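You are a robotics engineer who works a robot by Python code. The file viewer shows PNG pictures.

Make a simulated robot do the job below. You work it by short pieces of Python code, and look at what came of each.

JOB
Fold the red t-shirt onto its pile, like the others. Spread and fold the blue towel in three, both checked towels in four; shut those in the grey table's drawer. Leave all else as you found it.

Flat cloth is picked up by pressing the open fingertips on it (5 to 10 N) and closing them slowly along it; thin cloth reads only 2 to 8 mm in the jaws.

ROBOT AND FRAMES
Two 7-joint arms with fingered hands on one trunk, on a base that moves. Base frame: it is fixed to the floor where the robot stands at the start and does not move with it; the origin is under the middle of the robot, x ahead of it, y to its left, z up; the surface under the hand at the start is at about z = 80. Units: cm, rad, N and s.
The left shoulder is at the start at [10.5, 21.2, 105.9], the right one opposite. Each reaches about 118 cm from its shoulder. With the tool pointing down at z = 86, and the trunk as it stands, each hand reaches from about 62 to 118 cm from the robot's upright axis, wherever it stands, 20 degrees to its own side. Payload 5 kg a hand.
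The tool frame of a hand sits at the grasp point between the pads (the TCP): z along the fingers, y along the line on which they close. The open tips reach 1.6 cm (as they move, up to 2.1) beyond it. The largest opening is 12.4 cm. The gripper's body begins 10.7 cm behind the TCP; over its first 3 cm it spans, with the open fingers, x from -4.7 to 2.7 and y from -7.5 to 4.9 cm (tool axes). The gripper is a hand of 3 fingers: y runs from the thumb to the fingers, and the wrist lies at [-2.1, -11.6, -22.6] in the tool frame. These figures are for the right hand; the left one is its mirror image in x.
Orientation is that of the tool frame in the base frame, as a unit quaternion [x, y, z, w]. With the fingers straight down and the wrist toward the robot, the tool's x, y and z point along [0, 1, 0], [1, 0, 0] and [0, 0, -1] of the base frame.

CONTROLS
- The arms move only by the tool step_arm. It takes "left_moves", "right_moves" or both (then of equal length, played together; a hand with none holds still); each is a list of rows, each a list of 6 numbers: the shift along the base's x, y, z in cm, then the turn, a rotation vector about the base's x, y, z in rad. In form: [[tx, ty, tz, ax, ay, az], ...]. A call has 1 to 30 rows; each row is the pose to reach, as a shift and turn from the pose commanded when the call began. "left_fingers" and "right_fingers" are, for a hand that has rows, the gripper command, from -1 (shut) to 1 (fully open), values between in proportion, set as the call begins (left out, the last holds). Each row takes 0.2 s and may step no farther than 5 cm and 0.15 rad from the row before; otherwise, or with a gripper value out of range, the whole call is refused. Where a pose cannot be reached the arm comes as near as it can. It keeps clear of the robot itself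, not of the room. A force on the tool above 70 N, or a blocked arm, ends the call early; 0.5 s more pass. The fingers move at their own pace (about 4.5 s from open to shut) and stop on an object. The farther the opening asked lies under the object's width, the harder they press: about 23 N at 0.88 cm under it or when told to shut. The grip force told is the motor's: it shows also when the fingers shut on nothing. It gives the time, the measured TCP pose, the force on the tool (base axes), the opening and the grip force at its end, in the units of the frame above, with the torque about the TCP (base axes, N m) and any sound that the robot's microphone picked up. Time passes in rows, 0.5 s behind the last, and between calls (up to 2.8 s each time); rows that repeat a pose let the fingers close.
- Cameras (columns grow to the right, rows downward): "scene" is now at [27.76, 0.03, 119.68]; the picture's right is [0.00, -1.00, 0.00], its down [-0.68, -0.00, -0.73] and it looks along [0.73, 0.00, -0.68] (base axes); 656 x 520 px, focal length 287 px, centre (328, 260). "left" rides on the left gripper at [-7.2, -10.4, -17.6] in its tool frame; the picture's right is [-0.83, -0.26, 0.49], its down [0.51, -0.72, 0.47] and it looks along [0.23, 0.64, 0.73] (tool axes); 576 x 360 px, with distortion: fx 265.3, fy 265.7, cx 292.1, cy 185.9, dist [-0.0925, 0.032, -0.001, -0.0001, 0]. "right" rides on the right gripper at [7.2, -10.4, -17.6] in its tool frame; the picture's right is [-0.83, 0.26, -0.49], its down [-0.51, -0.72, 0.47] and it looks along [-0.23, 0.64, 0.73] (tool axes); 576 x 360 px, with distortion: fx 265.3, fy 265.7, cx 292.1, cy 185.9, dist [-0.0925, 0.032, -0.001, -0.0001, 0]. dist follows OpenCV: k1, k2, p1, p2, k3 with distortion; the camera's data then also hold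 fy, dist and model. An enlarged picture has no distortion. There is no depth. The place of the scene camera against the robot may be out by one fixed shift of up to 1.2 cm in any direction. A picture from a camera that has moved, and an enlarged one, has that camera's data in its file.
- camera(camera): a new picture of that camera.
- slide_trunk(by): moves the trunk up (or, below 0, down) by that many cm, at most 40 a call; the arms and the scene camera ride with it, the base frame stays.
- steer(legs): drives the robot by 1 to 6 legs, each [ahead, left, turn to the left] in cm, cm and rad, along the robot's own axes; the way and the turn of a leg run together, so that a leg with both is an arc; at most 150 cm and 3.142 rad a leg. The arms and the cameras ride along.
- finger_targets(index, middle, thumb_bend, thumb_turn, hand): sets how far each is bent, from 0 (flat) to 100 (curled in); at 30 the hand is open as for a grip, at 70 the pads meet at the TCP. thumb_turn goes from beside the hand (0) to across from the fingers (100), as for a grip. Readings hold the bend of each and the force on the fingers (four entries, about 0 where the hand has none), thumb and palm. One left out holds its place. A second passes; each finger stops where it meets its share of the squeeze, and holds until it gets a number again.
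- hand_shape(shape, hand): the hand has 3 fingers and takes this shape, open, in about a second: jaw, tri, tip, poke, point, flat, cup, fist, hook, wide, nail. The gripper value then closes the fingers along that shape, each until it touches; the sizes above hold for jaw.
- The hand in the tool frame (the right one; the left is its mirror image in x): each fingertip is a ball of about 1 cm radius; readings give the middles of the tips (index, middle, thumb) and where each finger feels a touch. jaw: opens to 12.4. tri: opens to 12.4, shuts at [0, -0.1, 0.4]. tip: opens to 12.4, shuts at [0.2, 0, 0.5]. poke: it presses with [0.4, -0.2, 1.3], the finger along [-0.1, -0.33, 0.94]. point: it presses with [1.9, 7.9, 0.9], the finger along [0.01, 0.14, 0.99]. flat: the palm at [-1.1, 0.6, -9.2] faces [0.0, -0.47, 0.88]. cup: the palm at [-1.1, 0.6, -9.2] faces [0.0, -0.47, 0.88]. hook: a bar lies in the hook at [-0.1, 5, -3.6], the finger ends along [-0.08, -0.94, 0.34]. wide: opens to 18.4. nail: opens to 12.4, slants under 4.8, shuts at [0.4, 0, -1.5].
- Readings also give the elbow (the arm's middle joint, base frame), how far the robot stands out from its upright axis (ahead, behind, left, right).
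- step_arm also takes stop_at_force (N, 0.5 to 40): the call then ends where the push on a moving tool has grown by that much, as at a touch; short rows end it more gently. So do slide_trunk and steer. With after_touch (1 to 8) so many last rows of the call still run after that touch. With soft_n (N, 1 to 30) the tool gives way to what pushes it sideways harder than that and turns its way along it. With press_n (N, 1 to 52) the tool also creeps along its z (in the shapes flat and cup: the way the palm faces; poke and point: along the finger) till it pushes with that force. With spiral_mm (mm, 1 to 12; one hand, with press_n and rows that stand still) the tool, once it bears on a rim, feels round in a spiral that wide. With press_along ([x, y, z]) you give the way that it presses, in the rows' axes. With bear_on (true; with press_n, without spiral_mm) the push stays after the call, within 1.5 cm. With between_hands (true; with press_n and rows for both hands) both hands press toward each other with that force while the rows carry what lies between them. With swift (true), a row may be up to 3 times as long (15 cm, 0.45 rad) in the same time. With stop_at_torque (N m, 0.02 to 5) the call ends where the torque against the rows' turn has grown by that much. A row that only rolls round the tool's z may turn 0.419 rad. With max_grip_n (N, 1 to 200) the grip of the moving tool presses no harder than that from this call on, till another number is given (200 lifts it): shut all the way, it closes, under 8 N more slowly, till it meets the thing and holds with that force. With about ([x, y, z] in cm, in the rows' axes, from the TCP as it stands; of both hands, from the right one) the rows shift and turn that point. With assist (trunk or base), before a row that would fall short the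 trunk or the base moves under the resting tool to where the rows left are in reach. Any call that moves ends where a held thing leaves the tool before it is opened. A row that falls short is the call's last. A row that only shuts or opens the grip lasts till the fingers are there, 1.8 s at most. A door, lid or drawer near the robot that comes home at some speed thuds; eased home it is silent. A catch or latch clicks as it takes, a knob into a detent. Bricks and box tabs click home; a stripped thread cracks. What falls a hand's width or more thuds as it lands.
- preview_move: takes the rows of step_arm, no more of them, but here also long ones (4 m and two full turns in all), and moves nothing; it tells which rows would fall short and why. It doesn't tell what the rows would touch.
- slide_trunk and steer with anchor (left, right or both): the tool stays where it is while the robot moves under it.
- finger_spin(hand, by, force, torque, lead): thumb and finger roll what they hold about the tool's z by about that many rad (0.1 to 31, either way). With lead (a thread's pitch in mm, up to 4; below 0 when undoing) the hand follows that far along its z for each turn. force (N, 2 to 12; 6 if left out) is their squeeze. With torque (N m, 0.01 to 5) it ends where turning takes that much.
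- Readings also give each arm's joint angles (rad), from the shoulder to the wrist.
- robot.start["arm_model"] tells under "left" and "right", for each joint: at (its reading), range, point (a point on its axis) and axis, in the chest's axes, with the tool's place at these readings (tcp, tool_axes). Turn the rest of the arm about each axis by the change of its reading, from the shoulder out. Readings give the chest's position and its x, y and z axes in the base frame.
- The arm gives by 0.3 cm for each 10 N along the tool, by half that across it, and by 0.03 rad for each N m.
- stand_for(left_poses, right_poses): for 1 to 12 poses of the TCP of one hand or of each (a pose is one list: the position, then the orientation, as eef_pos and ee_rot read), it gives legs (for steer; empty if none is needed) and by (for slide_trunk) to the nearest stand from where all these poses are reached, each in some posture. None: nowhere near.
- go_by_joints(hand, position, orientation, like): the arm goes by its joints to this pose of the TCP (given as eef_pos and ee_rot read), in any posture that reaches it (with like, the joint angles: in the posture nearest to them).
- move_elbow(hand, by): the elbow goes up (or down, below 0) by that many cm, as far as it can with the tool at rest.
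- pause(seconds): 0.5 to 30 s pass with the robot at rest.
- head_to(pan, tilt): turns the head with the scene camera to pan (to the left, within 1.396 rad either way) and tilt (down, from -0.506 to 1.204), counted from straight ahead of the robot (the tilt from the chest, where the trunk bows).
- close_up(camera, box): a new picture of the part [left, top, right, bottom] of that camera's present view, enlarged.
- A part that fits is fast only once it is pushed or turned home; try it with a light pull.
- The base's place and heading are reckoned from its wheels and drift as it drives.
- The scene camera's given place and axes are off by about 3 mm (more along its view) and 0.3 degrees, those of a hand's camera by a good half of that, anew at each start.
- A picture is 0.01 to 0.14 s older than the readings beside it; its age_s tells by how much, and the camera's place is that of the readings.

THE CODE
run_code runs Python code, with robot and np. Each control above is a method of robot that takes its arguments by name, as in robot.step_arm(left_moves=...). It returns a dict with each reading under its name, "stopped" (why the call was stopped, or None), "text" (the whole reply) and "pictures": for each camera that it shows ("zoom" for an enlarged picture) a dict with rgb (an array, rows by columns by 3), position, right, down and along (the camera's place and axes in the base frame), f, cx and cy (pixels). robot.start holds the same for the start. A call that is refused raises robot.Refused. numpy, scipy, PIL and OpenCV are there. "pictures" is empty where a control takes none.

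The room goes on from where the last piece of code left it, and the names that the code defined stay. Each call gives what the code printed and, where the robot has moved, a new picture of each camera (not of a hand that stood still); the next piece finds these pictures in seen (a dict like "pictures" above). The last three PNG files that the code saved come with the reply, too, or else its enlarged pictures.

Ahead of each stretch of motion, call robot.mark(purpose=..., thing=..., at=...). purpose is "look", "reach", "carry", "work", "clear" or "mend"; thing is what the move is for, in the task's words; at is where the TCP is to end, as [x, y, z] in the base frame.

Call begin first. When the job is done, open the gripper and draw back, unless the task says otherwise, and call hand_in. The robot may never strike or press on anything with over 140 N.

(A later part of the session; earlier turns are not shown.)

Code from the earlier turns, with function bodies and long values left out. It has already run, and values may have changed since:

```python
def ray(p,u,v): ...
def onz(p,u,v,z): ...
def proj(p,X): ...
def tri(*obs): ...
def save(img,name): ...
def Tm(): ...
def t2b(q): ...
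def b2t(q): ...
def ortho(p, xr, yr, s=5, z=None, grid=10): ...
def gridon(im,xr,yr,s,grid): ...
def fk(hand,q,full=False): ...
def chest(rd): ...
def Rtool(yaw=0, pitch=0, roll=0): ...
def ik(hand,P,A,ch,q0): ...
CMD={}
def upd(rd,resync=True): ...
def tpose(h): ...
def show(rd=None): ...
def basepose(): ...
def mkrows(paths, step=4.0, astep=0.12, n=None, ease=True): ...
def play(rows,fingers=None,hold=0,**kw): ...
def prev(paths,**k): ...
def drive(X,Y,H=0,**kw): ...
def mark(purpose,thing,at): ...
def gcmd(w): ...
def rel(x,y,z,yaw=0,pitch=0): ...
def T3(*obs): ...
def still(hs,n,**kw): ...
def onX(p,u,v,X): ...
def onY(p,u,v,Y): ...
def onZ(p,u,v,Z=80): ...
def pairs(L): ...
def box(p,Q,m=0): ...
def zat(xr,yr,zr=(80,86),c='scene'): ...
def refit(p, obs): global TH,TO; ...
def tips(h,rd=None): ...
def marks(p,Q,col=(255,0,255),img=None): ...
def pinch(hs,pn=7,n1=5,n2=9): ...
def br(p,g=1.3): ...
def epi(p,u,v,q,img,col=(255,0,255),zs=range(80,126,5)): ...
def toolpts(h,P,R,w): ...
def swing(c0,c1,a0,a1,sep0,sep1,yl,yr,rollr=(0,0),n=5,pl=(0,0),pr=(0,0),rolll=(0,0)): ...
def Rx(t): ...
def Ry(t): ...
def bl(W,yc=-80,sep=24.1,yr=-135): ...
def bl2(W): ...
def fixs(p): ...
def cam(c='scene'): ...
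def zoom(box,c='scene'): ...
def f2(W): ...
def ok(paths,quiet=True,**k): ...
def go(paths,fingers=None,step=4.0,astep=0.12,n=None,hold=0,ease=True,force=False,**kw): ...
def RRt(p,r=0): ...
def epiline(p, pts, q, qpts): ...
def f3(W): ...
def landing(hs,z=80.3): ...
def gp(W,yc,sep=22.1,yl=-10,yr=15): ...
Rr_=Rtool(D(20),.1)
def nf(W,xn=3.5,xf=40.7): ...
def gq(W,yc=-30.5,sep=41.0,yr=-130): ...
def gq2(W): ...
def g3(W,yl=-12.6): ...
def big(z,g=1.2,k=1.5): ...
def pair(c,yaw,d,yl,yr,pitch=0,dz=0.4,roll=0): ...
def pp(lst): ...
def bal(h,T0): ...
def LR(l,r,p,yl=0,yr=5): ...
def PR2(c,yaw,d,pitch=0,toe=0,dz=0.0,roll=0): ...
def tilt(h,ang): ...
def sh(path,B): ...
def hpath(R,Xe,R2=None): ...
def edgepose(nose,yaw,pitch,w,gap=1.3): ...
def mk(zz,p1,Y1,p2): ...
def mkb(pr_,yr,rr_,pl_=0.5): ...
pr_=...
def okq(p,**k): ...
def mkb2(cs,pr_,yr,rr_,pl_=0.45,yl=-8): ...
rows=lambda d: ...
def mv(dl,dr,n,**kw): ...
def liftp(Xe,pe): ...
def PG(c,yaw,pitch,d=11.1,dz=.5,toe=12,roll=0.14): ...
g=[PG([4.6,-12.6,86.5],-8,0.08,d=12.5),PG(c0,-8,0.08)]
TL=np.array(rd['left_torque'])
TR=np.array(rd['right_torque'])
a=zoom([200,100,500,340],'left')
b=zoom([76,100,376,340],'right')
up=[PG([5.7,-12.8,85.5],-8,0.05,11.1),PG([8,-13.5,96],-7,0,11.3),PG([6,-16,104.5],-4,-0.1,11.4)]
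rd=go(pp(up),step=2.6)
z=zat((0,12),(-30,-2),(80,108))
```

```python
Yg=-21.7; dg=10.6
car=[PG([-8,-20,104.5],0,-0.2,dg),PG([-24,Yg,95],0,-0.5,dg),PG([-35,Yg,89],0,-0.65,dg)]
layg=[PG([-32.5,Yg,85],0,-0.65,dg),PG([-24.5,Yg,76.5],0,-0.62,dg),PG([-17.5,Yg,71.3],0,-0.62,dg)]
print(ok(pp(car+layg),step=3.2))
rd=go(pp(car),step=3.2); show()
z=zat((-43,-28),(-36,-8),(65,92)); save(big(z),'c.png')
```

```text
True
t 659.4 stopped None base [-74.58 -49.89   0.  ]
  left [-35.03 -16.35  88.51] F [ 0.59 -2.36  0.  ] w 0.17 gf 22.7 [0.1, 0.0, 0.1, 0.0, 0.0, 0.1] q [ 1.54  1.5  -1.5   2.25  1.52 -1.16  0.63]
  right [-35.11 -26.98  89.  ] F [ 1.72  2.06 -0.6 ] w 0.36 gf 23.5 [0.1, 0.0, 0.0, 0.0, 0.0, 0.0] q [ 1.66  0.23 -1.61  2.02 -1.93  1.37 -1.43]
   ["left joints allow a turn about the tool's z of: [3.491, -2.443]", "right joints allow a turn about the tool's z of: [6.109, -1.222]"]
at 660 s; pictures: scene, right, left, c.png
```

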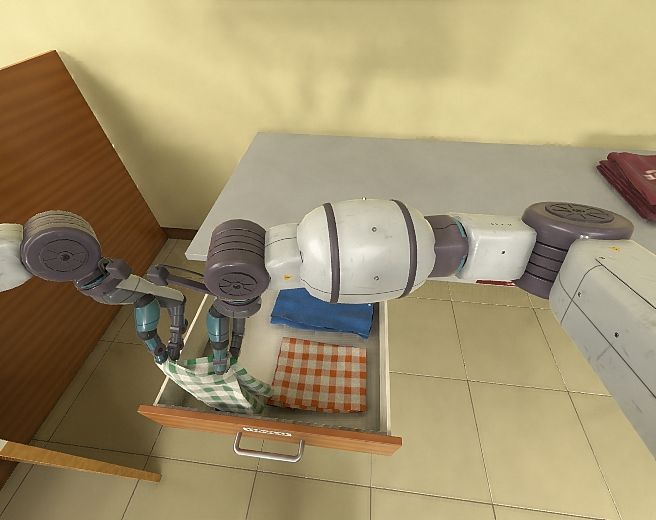

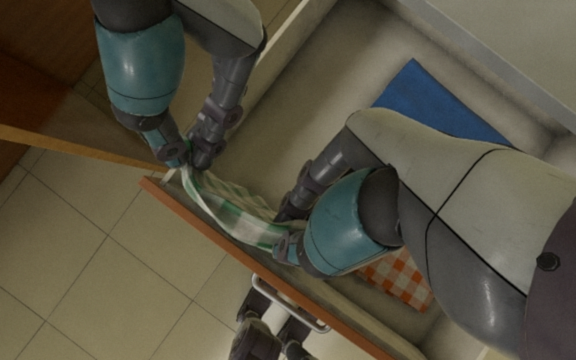

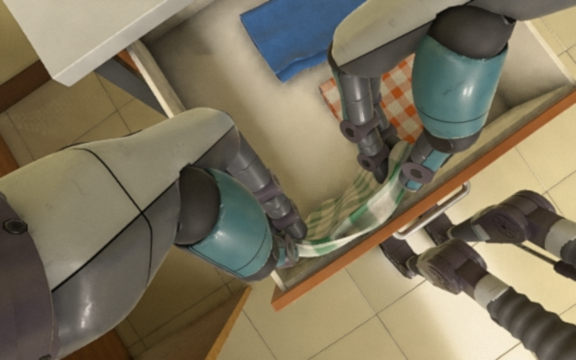

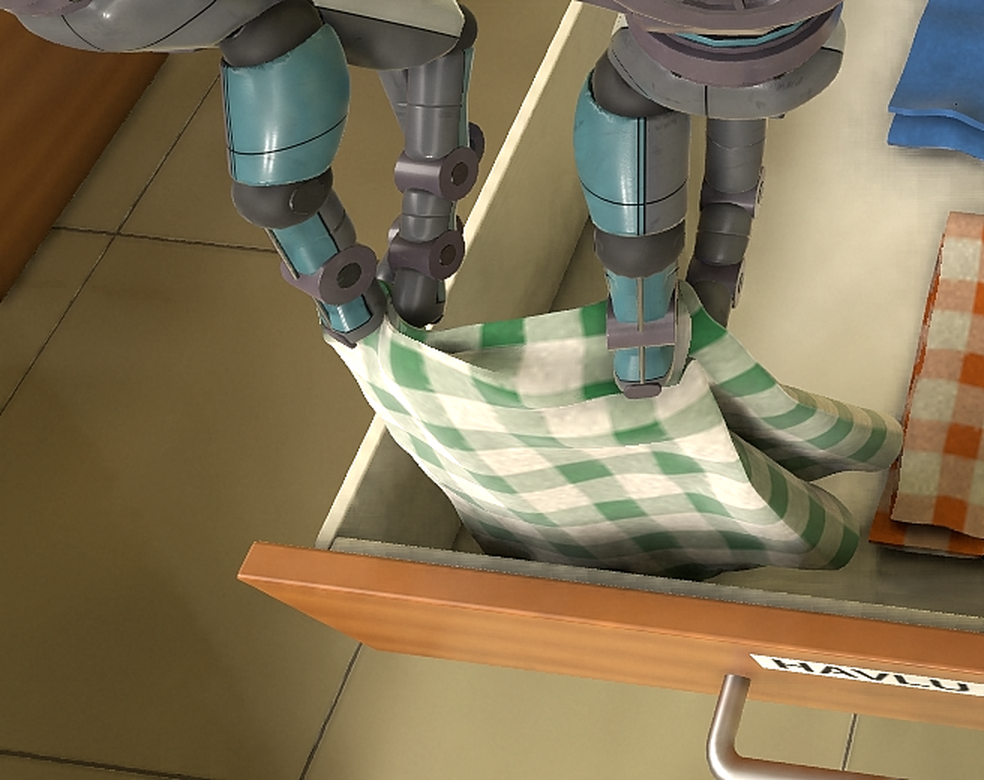

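```python
dg=10.4
layg=[PG([-33,Yg,85.5],0,-0.65,dg),PG([-24,Yg,77],0,-0.62,dg),PG([-16.5,Yg,71.6],0,-0.6,dg)]
rd=go(pp(layg),step=2.2); show()
z=zat((-43,-10),(-36,-8),(65,76)); save(big(z),'c.png')
```

```text
t 665.2 stopped None base [-74.58 -49.89   0.  ]
  left [-16.59 -16.47  71.17] F [ 0.06 -1.39  0.  ] w 0.17 gf 23.3 [0.1, 0.0, 0.1, 0.1, 0.0, 0.0] q [ 1.46  1.08 -1.57  1.64  1.5  -0.99  0.43]
  right [-16.58 -26.88  71.66] F [1.45 1.18 0.  ] w 0.36 gf 22.9 [0.0, 0.0, 0.1, 0.0, 0.0, 0.0] q [ 1.54  0.16 -1.67  1.42 -1.94  1.12 -1.91]
   ["left joints allow a turn about the tool's z of: [2.793, -2.967]", "right joints allow a turn about the tool's z of: [1.745, -0.698]"]
at 665 s; pictures: scene, right, left, c.png
```

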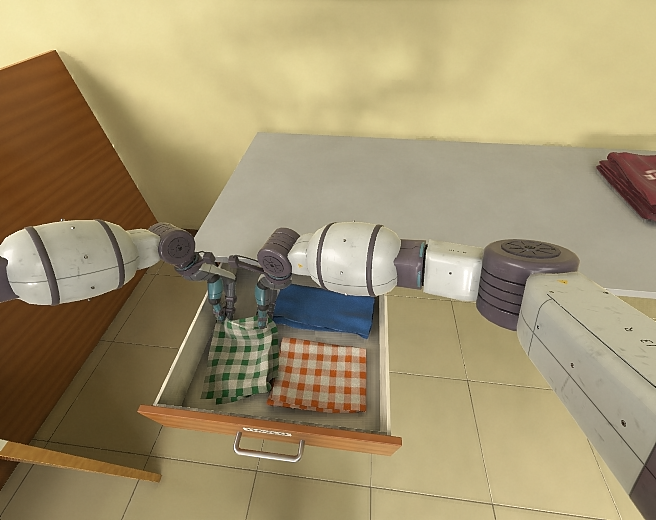

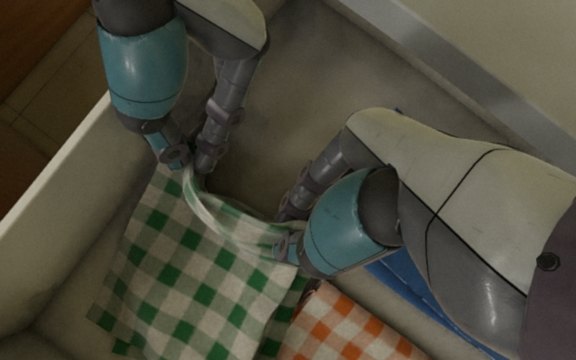

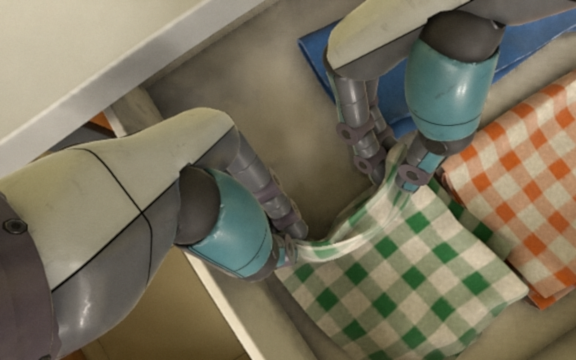

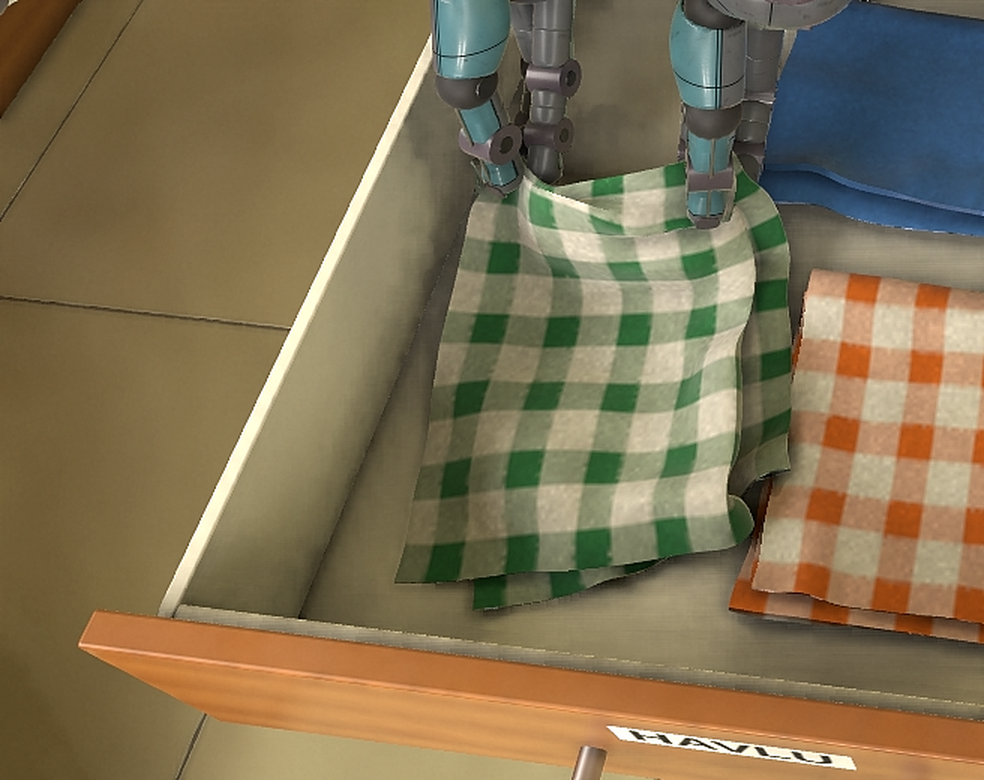

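```python
z=zat((-43,-10),(-36,-8),(65,76))
save(ortho(z,(-43,-8),(-38,-8),24,66.2,5),'a.png')
a=zoom([260,130,540,360],'left'); b=zoom([70,140,350,360],'right')
save(big(a,1.5,2),'b.png'); save(big(b,2.3,2),'c.png')
```

```text
at 665 s; pictures: a.png, b.png, c.png
```

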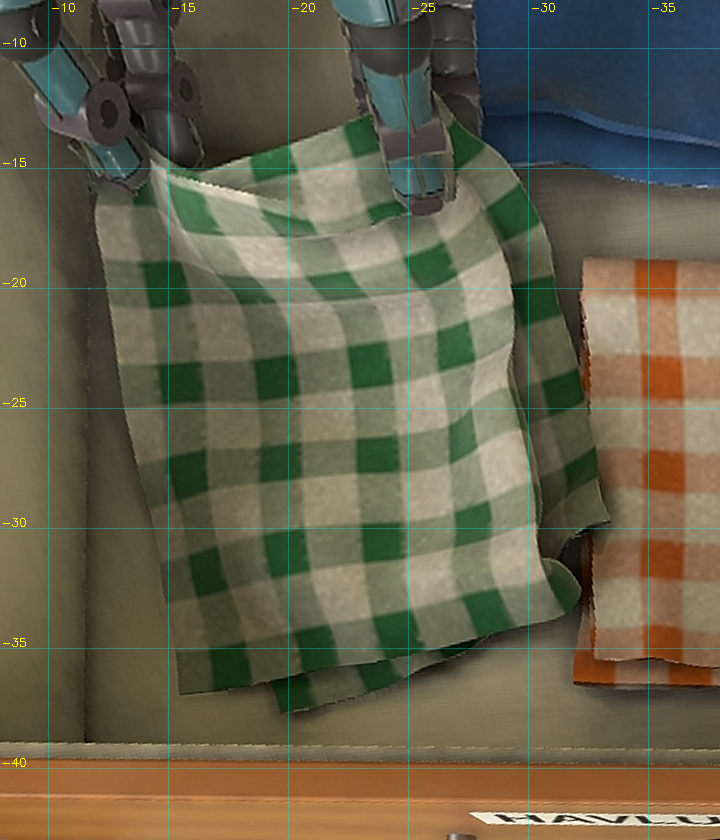

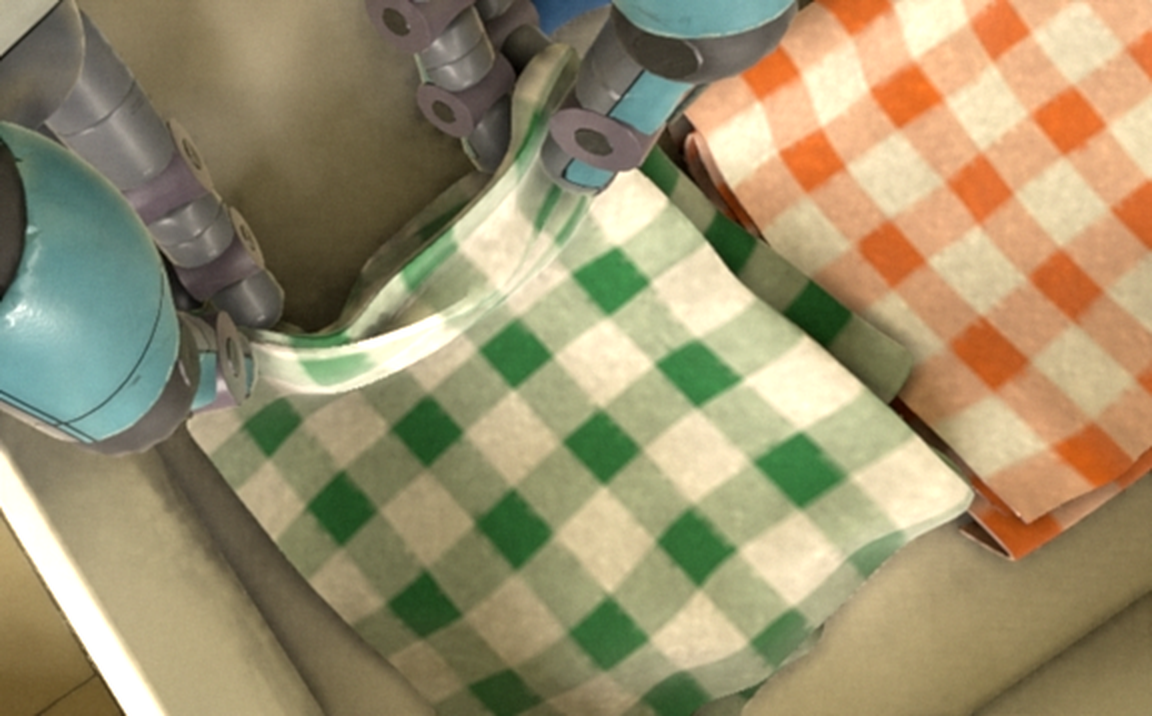

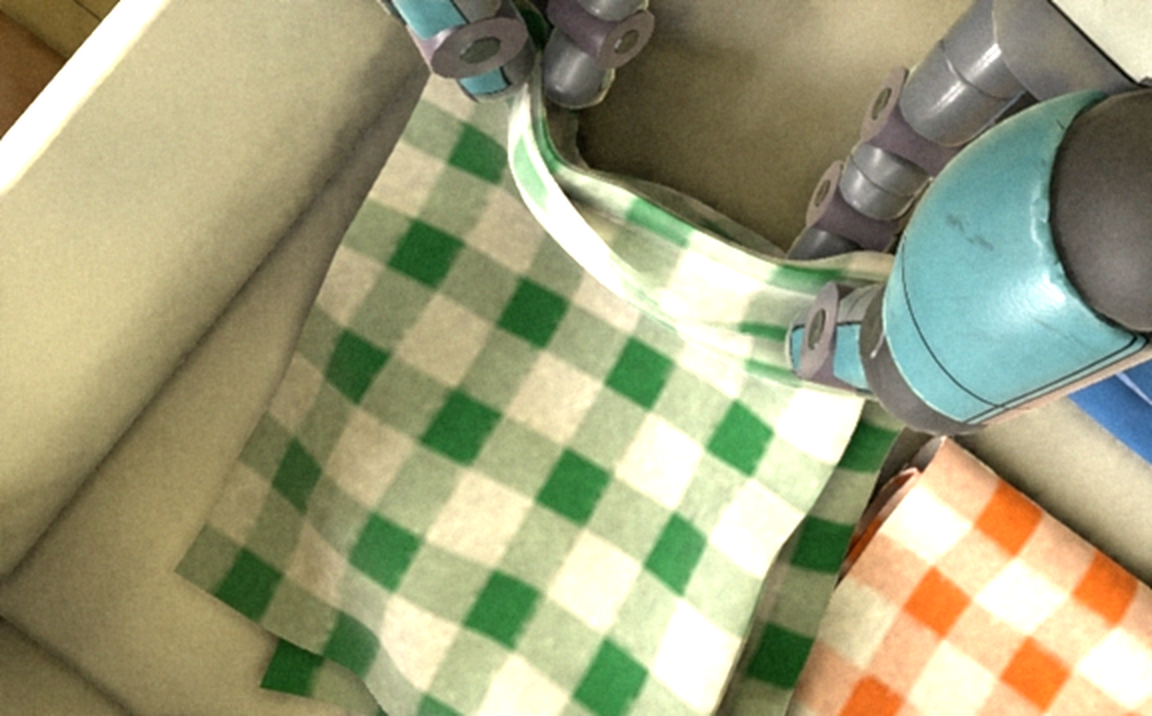

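```python
import inspect
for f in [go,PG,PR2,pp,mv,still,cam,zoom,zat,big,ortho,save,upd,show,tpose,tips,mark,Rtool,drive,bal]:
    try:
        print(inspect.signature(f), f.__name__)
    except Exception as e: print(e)
show()
p=cam('scene')
save(big(p,1.0),'a.png')
pl=cam('left'); pr=cam('right')
save(big(pl,1.0),'b.png'); save(big(pr,1.0),'c.png')
```

```text
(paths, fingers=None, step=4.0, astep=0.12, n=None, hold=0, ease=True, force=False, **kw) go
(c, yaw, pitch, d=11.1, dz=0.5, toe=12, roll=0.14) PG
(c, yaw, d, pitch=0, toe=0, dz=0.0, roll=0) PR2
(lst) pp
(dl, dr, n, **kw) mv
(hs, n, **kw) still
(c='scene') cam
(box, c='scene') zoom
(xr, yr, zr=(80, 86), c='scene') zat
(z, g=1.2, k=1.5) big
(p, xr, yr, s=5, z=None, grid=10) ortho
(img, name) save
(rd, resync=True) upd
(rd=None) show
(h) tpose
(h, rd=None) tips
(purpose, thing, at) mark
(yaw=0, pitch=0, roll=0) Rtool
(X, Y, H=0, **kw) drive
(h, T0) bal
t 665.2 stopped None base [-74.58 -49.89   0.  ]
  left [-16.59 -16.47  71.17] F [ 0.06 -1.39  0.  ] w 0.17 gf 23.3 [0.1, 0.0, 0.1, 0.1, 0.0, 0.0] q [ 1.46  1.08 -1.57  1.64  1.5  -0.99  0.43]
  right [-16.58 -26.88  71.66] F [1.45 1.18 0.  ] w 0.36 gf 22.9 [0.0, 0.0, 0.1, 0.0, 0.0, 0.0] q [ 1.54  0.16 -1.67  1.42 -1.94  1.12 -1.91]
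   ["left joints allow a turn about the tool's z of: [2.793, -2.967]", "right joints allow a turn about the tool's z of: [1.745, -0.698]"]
at 665 s; pictures: a.png, b.png, c.png
```

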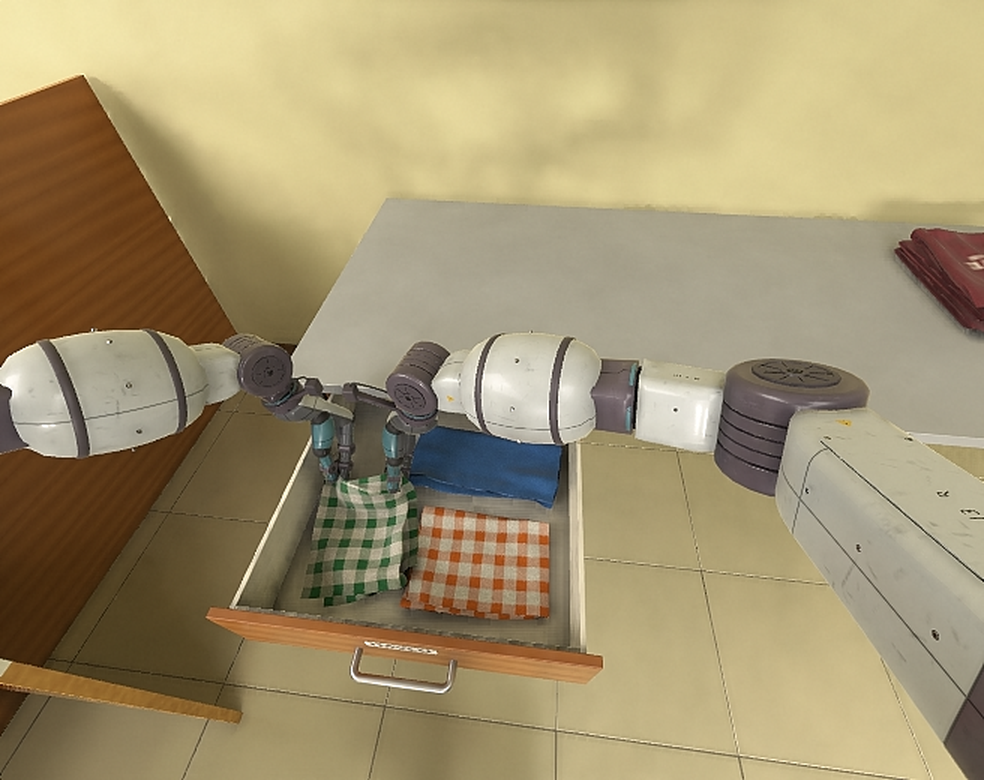

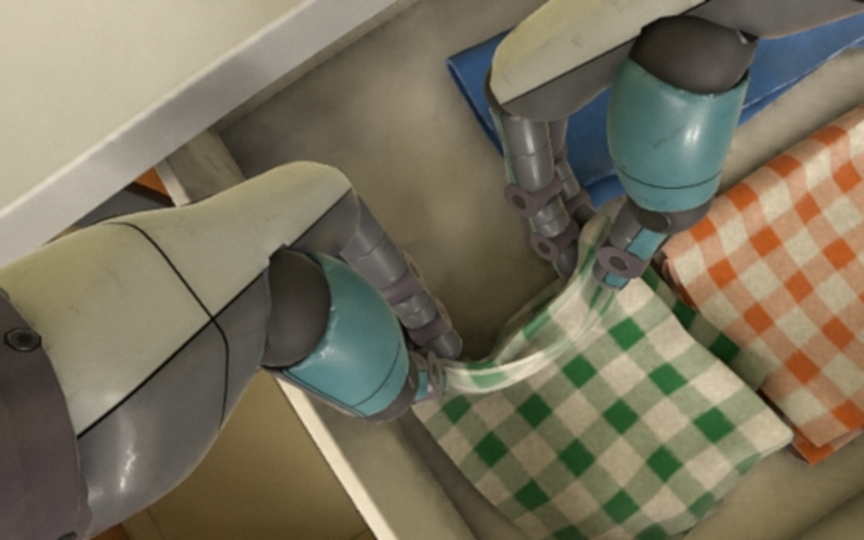

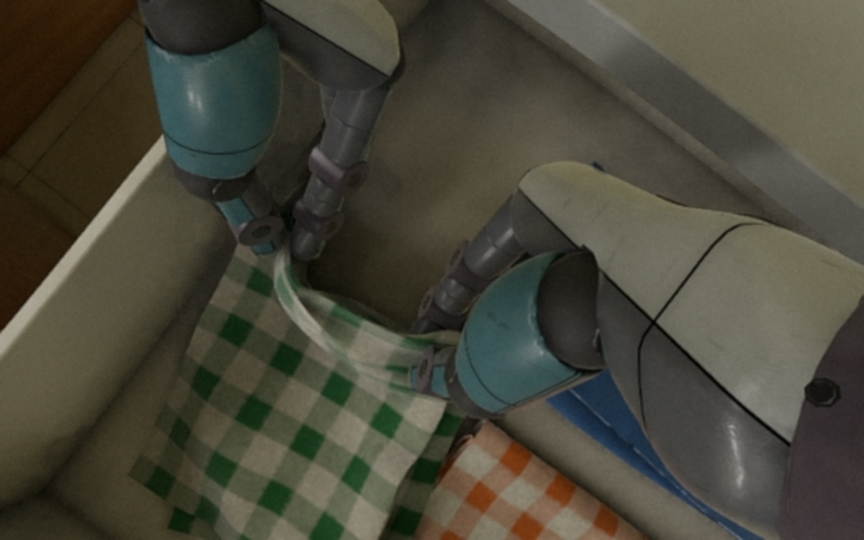

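```python
z=zat((-42,-10),(-38,-8),(65,72))
save(big(z,1.1,1.5),'a.png')
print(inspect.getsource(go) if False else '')
p=cam('scene')
save(ortho(p,(-45,8),(-62,-8),s=14,z=66,grid=5),'b.png')
```

```text
at 665 s; pictures: a.png, b.png
```

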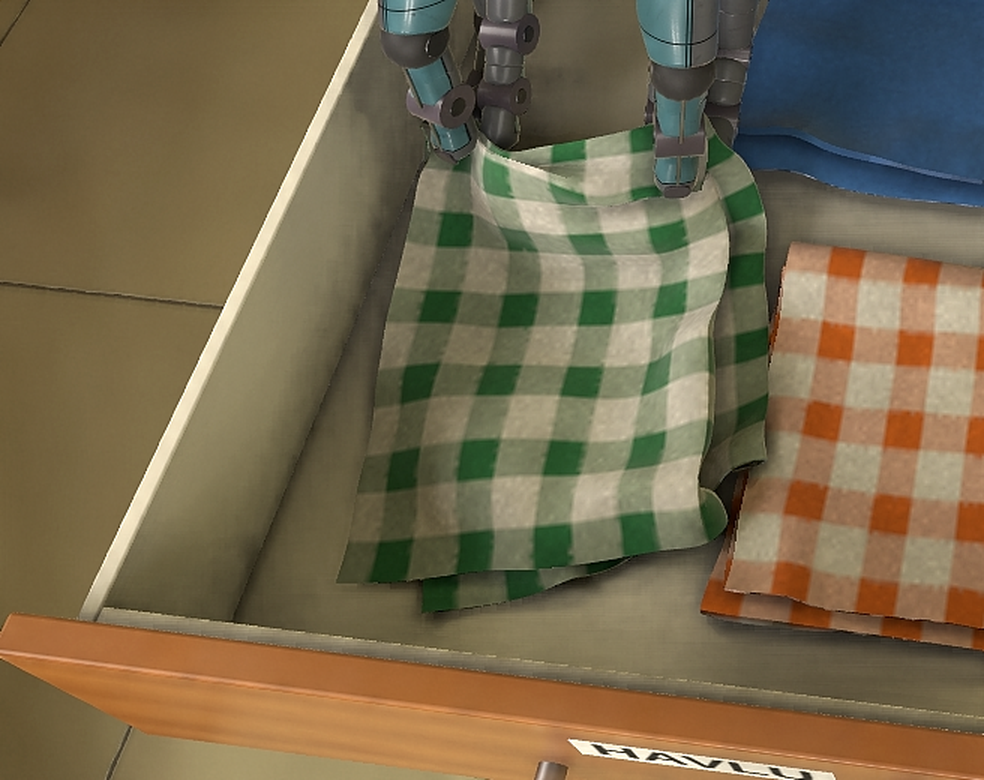

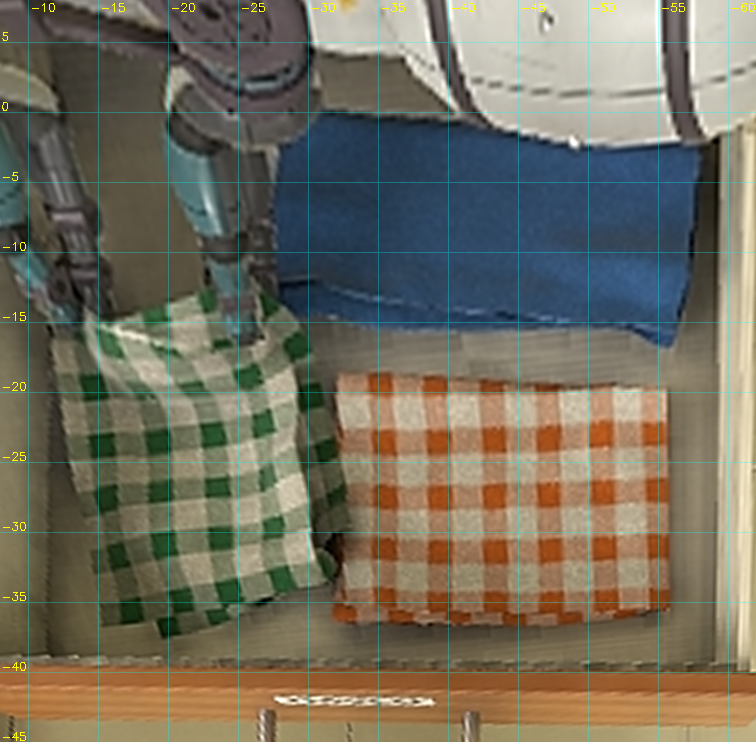

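```python
import time
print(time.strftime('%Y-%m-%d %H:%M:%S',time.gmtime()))
pr_,Rr_=tpose('right'); pl_,Rl_=tpose('left')
print(pr_,pl_)
mark('clear','green checked towel',pr_+np.array([1,0,0.5]))
rd=go({'right':[(pr_+np.array([1.0,0,0.5]),Rr_)]},fingers={'right':gcmd(4.2)},n=7)
show()
z=zat((-42,-10),(-38,-8),(65,72))
save(big(z,1.1,1.5),'a.png')
save(big(cam('left'),1.1),'b.png'); save(big(cam('right'),1.5),'c.png')
```

```text
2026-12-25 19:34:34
Traceback (most recent call last):
  File "code227", line 3, in <module>
    pr_,Rr_=tpose('right'); pl_,Rl_=tpose('left')
    ^^^^^^^
ValueError: too many values to unpack (expected 2)
at 665 s; pictures: none, as the robot has not moved
```

```python
print(tpose('right'))
print(PG([-16.5,-21.7,71.6],0,-0.6,10.4))
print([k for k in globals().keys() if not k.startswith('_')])
```

```text
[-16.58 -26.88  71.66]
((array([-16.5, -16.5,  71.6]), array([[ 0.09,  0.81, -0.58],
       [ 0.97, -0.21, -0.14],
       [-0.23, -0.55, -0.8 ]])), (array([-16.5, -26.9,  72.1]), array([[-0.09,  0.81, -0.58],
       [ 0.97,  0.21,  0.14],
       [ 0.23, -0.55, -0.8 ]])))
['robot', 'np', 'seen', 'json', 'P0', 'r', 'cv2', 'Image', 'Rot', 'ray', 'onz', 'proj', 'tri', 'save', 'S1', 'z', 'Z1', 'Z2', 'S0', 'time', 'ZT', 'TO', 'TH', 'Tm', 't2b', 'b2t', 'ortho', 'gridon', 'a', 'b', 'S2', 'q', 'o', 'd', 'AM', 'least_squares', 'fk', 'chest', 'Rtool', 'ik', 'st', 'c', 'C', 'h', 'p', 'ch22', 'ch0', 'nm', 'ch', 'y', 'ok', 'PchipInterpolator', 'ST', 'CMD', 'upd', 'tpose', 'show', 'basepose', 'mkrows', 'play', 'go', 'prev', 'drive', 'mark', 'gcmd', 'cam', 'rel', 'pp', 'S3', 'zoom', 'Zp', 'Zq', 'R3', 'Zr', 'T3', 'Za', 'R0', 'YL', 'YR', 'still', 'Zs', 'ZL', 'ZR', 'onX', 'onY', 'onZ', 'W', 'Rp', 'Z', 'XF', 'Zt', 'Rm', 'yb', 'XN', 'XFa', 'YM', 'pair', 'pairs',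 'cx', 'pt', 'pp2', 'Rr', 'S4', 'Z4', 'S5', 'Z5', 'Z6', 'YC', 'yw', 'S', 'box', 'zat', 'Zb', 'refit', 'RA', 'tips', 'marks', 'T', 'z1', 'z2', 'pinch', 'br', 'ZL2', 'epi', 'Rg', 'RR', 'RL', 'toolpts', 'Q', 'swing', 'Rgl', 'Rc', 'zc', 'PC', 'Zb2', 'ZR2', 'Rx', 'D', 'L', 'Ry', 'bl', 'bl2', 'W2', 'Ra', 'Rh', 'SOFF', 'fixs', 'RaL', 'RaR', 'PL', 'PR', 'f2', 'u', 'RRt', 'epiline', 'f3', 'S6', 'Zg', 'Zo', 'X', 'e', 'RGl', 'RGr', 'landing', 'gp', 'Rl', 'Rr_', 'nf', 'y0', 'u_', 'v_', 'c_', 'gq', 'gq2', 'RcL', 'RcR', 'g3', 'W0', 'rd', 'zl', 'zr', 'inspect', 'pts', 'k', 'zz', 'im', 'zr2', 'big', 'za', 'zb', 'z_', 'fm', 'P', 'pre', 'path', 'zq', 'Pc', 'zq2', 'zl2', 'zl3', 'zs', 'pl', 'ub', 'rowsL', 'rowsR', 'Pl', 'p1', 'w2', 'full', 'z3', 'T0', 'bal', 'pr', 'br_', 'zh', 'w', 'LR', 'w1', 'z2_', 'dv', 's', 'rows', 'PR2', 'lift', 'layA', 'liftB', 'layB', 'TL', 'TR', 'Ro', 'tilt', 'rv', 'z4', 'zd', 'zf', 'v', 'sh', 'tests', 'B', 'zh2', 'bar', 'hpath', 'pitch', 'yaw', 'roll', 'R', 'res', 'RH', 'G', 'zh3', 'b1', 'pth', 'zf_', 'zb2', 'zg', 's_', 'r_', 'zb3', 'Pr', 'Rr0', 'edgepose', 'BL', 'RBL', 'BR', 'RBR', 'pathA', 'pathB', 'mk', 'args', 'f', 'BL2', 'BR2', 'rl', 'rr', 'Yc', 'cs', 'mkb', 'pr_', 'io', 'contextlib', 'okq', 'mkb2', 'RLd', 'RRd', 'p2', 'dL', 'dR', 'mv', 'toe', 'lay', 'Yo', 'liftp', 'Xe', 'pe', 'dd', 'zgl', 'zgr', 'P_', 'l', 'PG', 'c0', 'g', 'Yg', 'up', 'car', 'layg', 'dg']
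at 665 s; pictures: none, as the robot has not moved
```

```python
print(CMD)
Pg=PG([-16.5,-21.7,71.6],0,-0.6,10.4)
mark('clear','green checked towel',Pg[1][0]+np.array([1,0,0.5]))
rd=go({'right':[(Pg[1][0]+np.array([1.0,0,0.5]),Pg[1][1])]},fingers={'right':gcmd(4.2)},n=7)
show()
z=zat((-42,-10),(-38,-8),(65,72))
save(big(z,1.1,1.5),'a.png')
save(big(cam('left'),1.1),'b.png'); save(big(cam('right'),1.5),'c.png')
```

```text
{'left': (array([76.52, 29.65, 71.6 ]), array([[ 0.47,  0.66, -0.59],
       [ 0.85, -0.51,  0.11],
       [-0.23, -0.55, -0.8 ]])), 'right': (array([72.37, 20.12, 72.1 ]), array([[ 0.3 ,  0.82, -0.48],
       [ 0.92, -0.13,  0.36],
       [ 0.23, -0.55, -0.8 ]]))}
t 667.6 stopped None base [-74.58 -49.89   0.  ]
  left [-16.53 -16.47  71.13] F [-0.34 -0.47 -0.1 ] w 0.17 gf 23.4 [0.1, 0.0, 0.1, 0.0, 0.0, 0.0] q [ 1.46  1.08 -1.57  1.64  1.5  -0.99  0.43]
  right [-15.53 -26.91  72.19] F [ 1.8   0.13 -0.2 ] w 4.25 gf 0.1 [0.0, 0.0, 0.1, 0.0, 0.0, 0.0] q [ 1.55  0.15 -1.66  1.41 -1.92  1.13 -1.93]
   ["right joints allow a turn about the tool's z of: [1.745, -0.698]"]
at 668 s; pictures: scene, right, a.png, b.png, c.png
```

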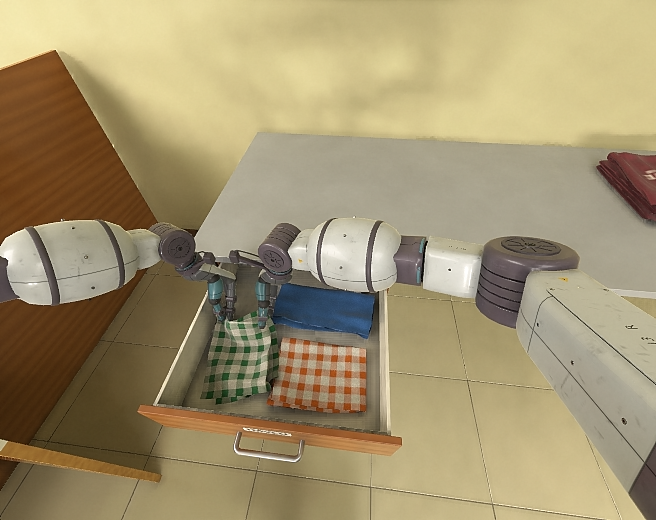

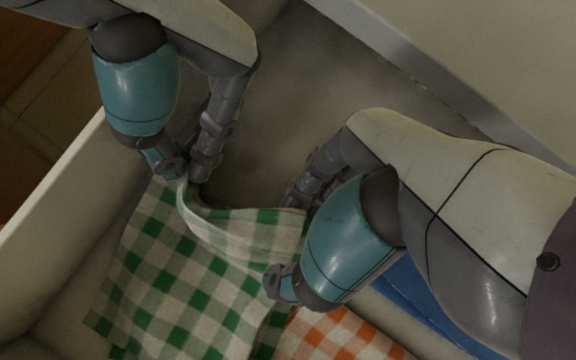

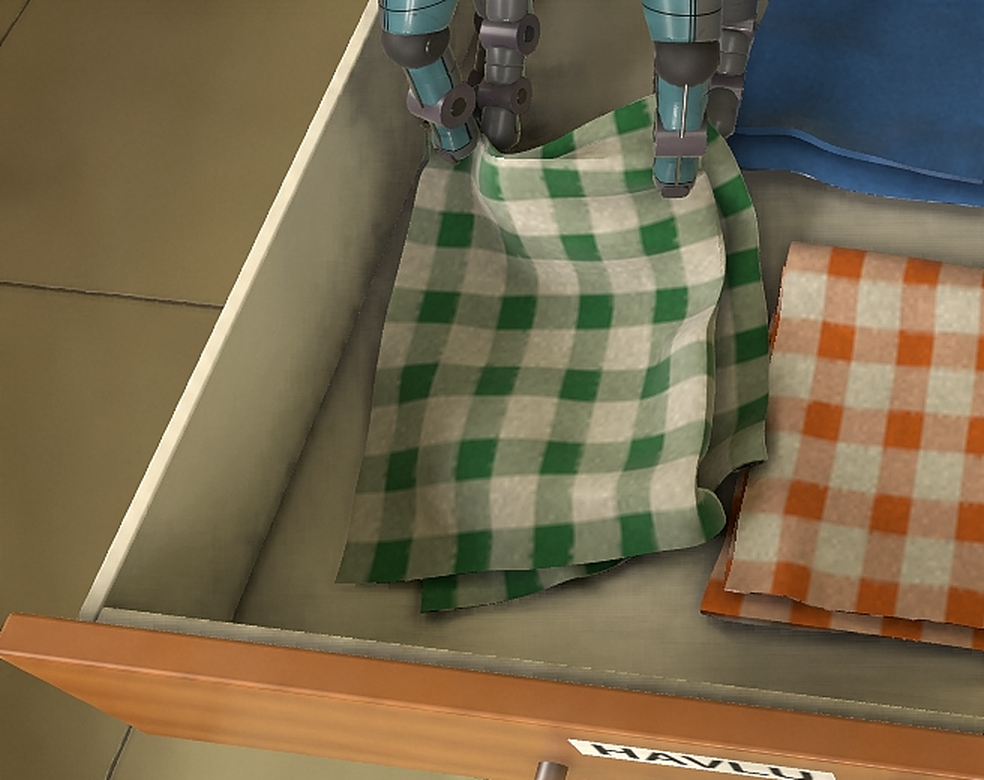

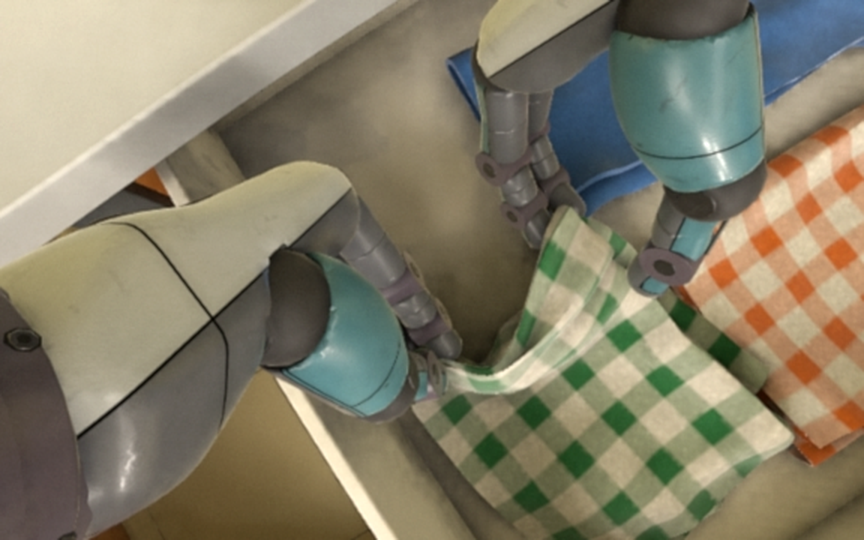

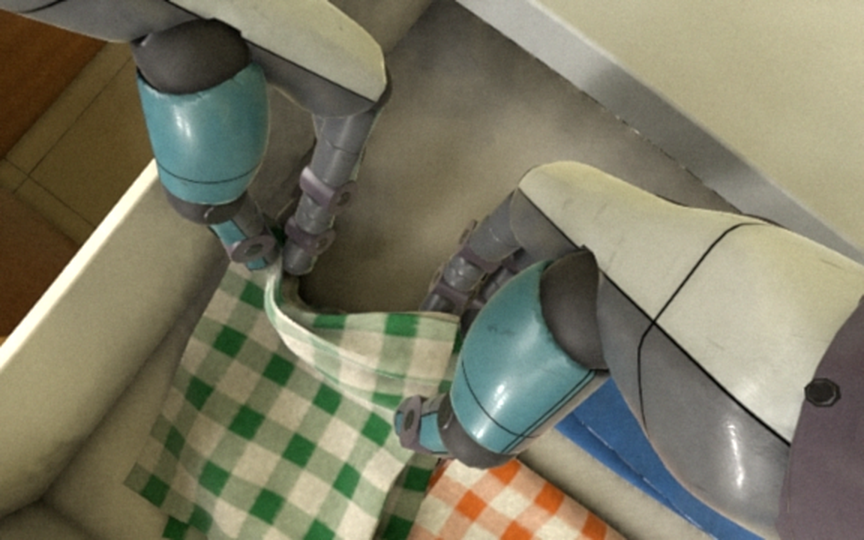

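```python
zl=zoom([270,100,480,290],'left'); zr=zoom([150,140,360,330],'right')
zs=zat((-24,-8),(-34,-12),(67,73))
save(big(zl,1.1,1.6),'a.png'); save(big(zr,1.6,1.6),'b.png'); save(big(zs,1.1,1.5),'c.png')
print(zl['rgb'].shape,zr['rgb'].shape,zs['rgb'].shape)
print(tips('right'),tips('left'))
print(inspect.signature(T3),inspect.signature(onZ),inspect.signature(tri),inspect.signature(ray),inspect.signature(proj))
```

```text
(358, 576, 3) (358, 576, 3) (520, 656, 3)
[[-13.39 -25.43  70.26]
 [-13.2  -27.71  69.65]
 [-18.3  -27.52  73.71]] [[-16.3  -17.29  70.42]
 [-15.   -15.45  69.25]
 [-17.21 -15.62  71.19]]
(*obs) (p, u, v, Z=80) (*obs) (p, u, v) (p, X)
at 668 s; pictures: a.png, b.png, c.png
```

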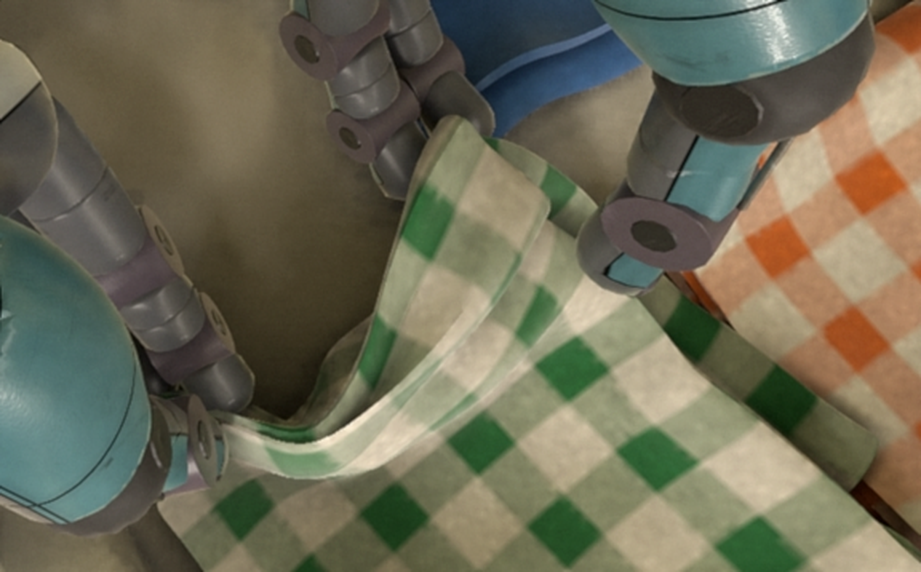

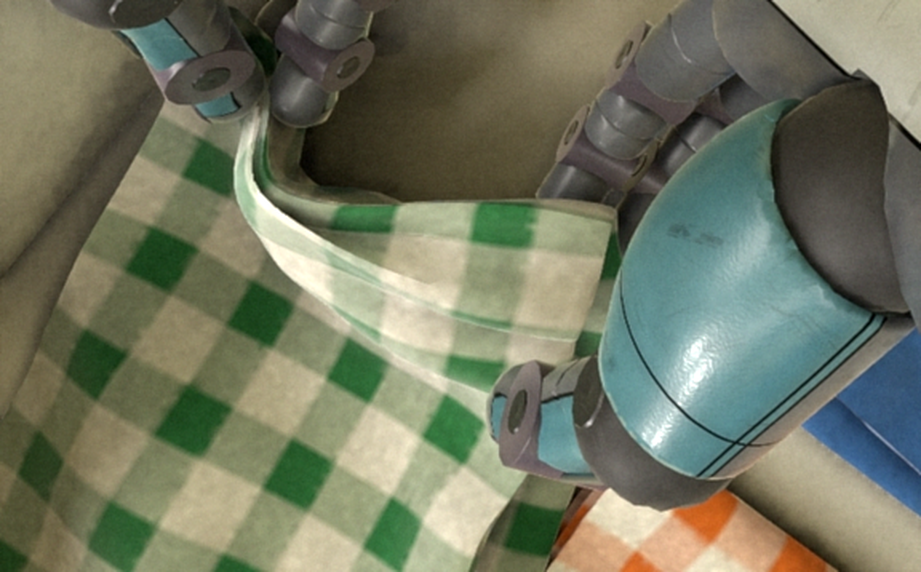

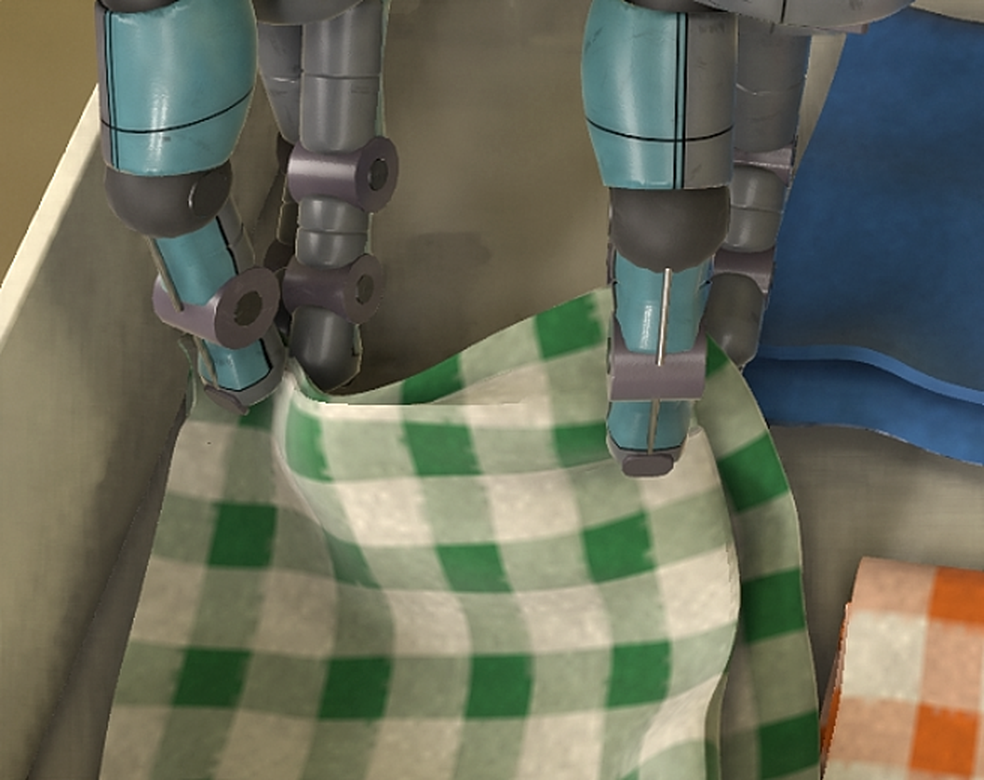

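```python
zl2=zoom([430,170,576,340],'left')
zs2=zat((-40,-24),(-38,-22),(65,70))
save(big(zl2,1.1,1.6),'a.png'); save(big(zs2,1.1,1.5),'b.png')
zr2=zoom([60,200,330,360],'right'); save(big(zr2,1.6,1.6),'c.png')
```

```text
at 668 s; pictures: a.png, b.png, c.png
```

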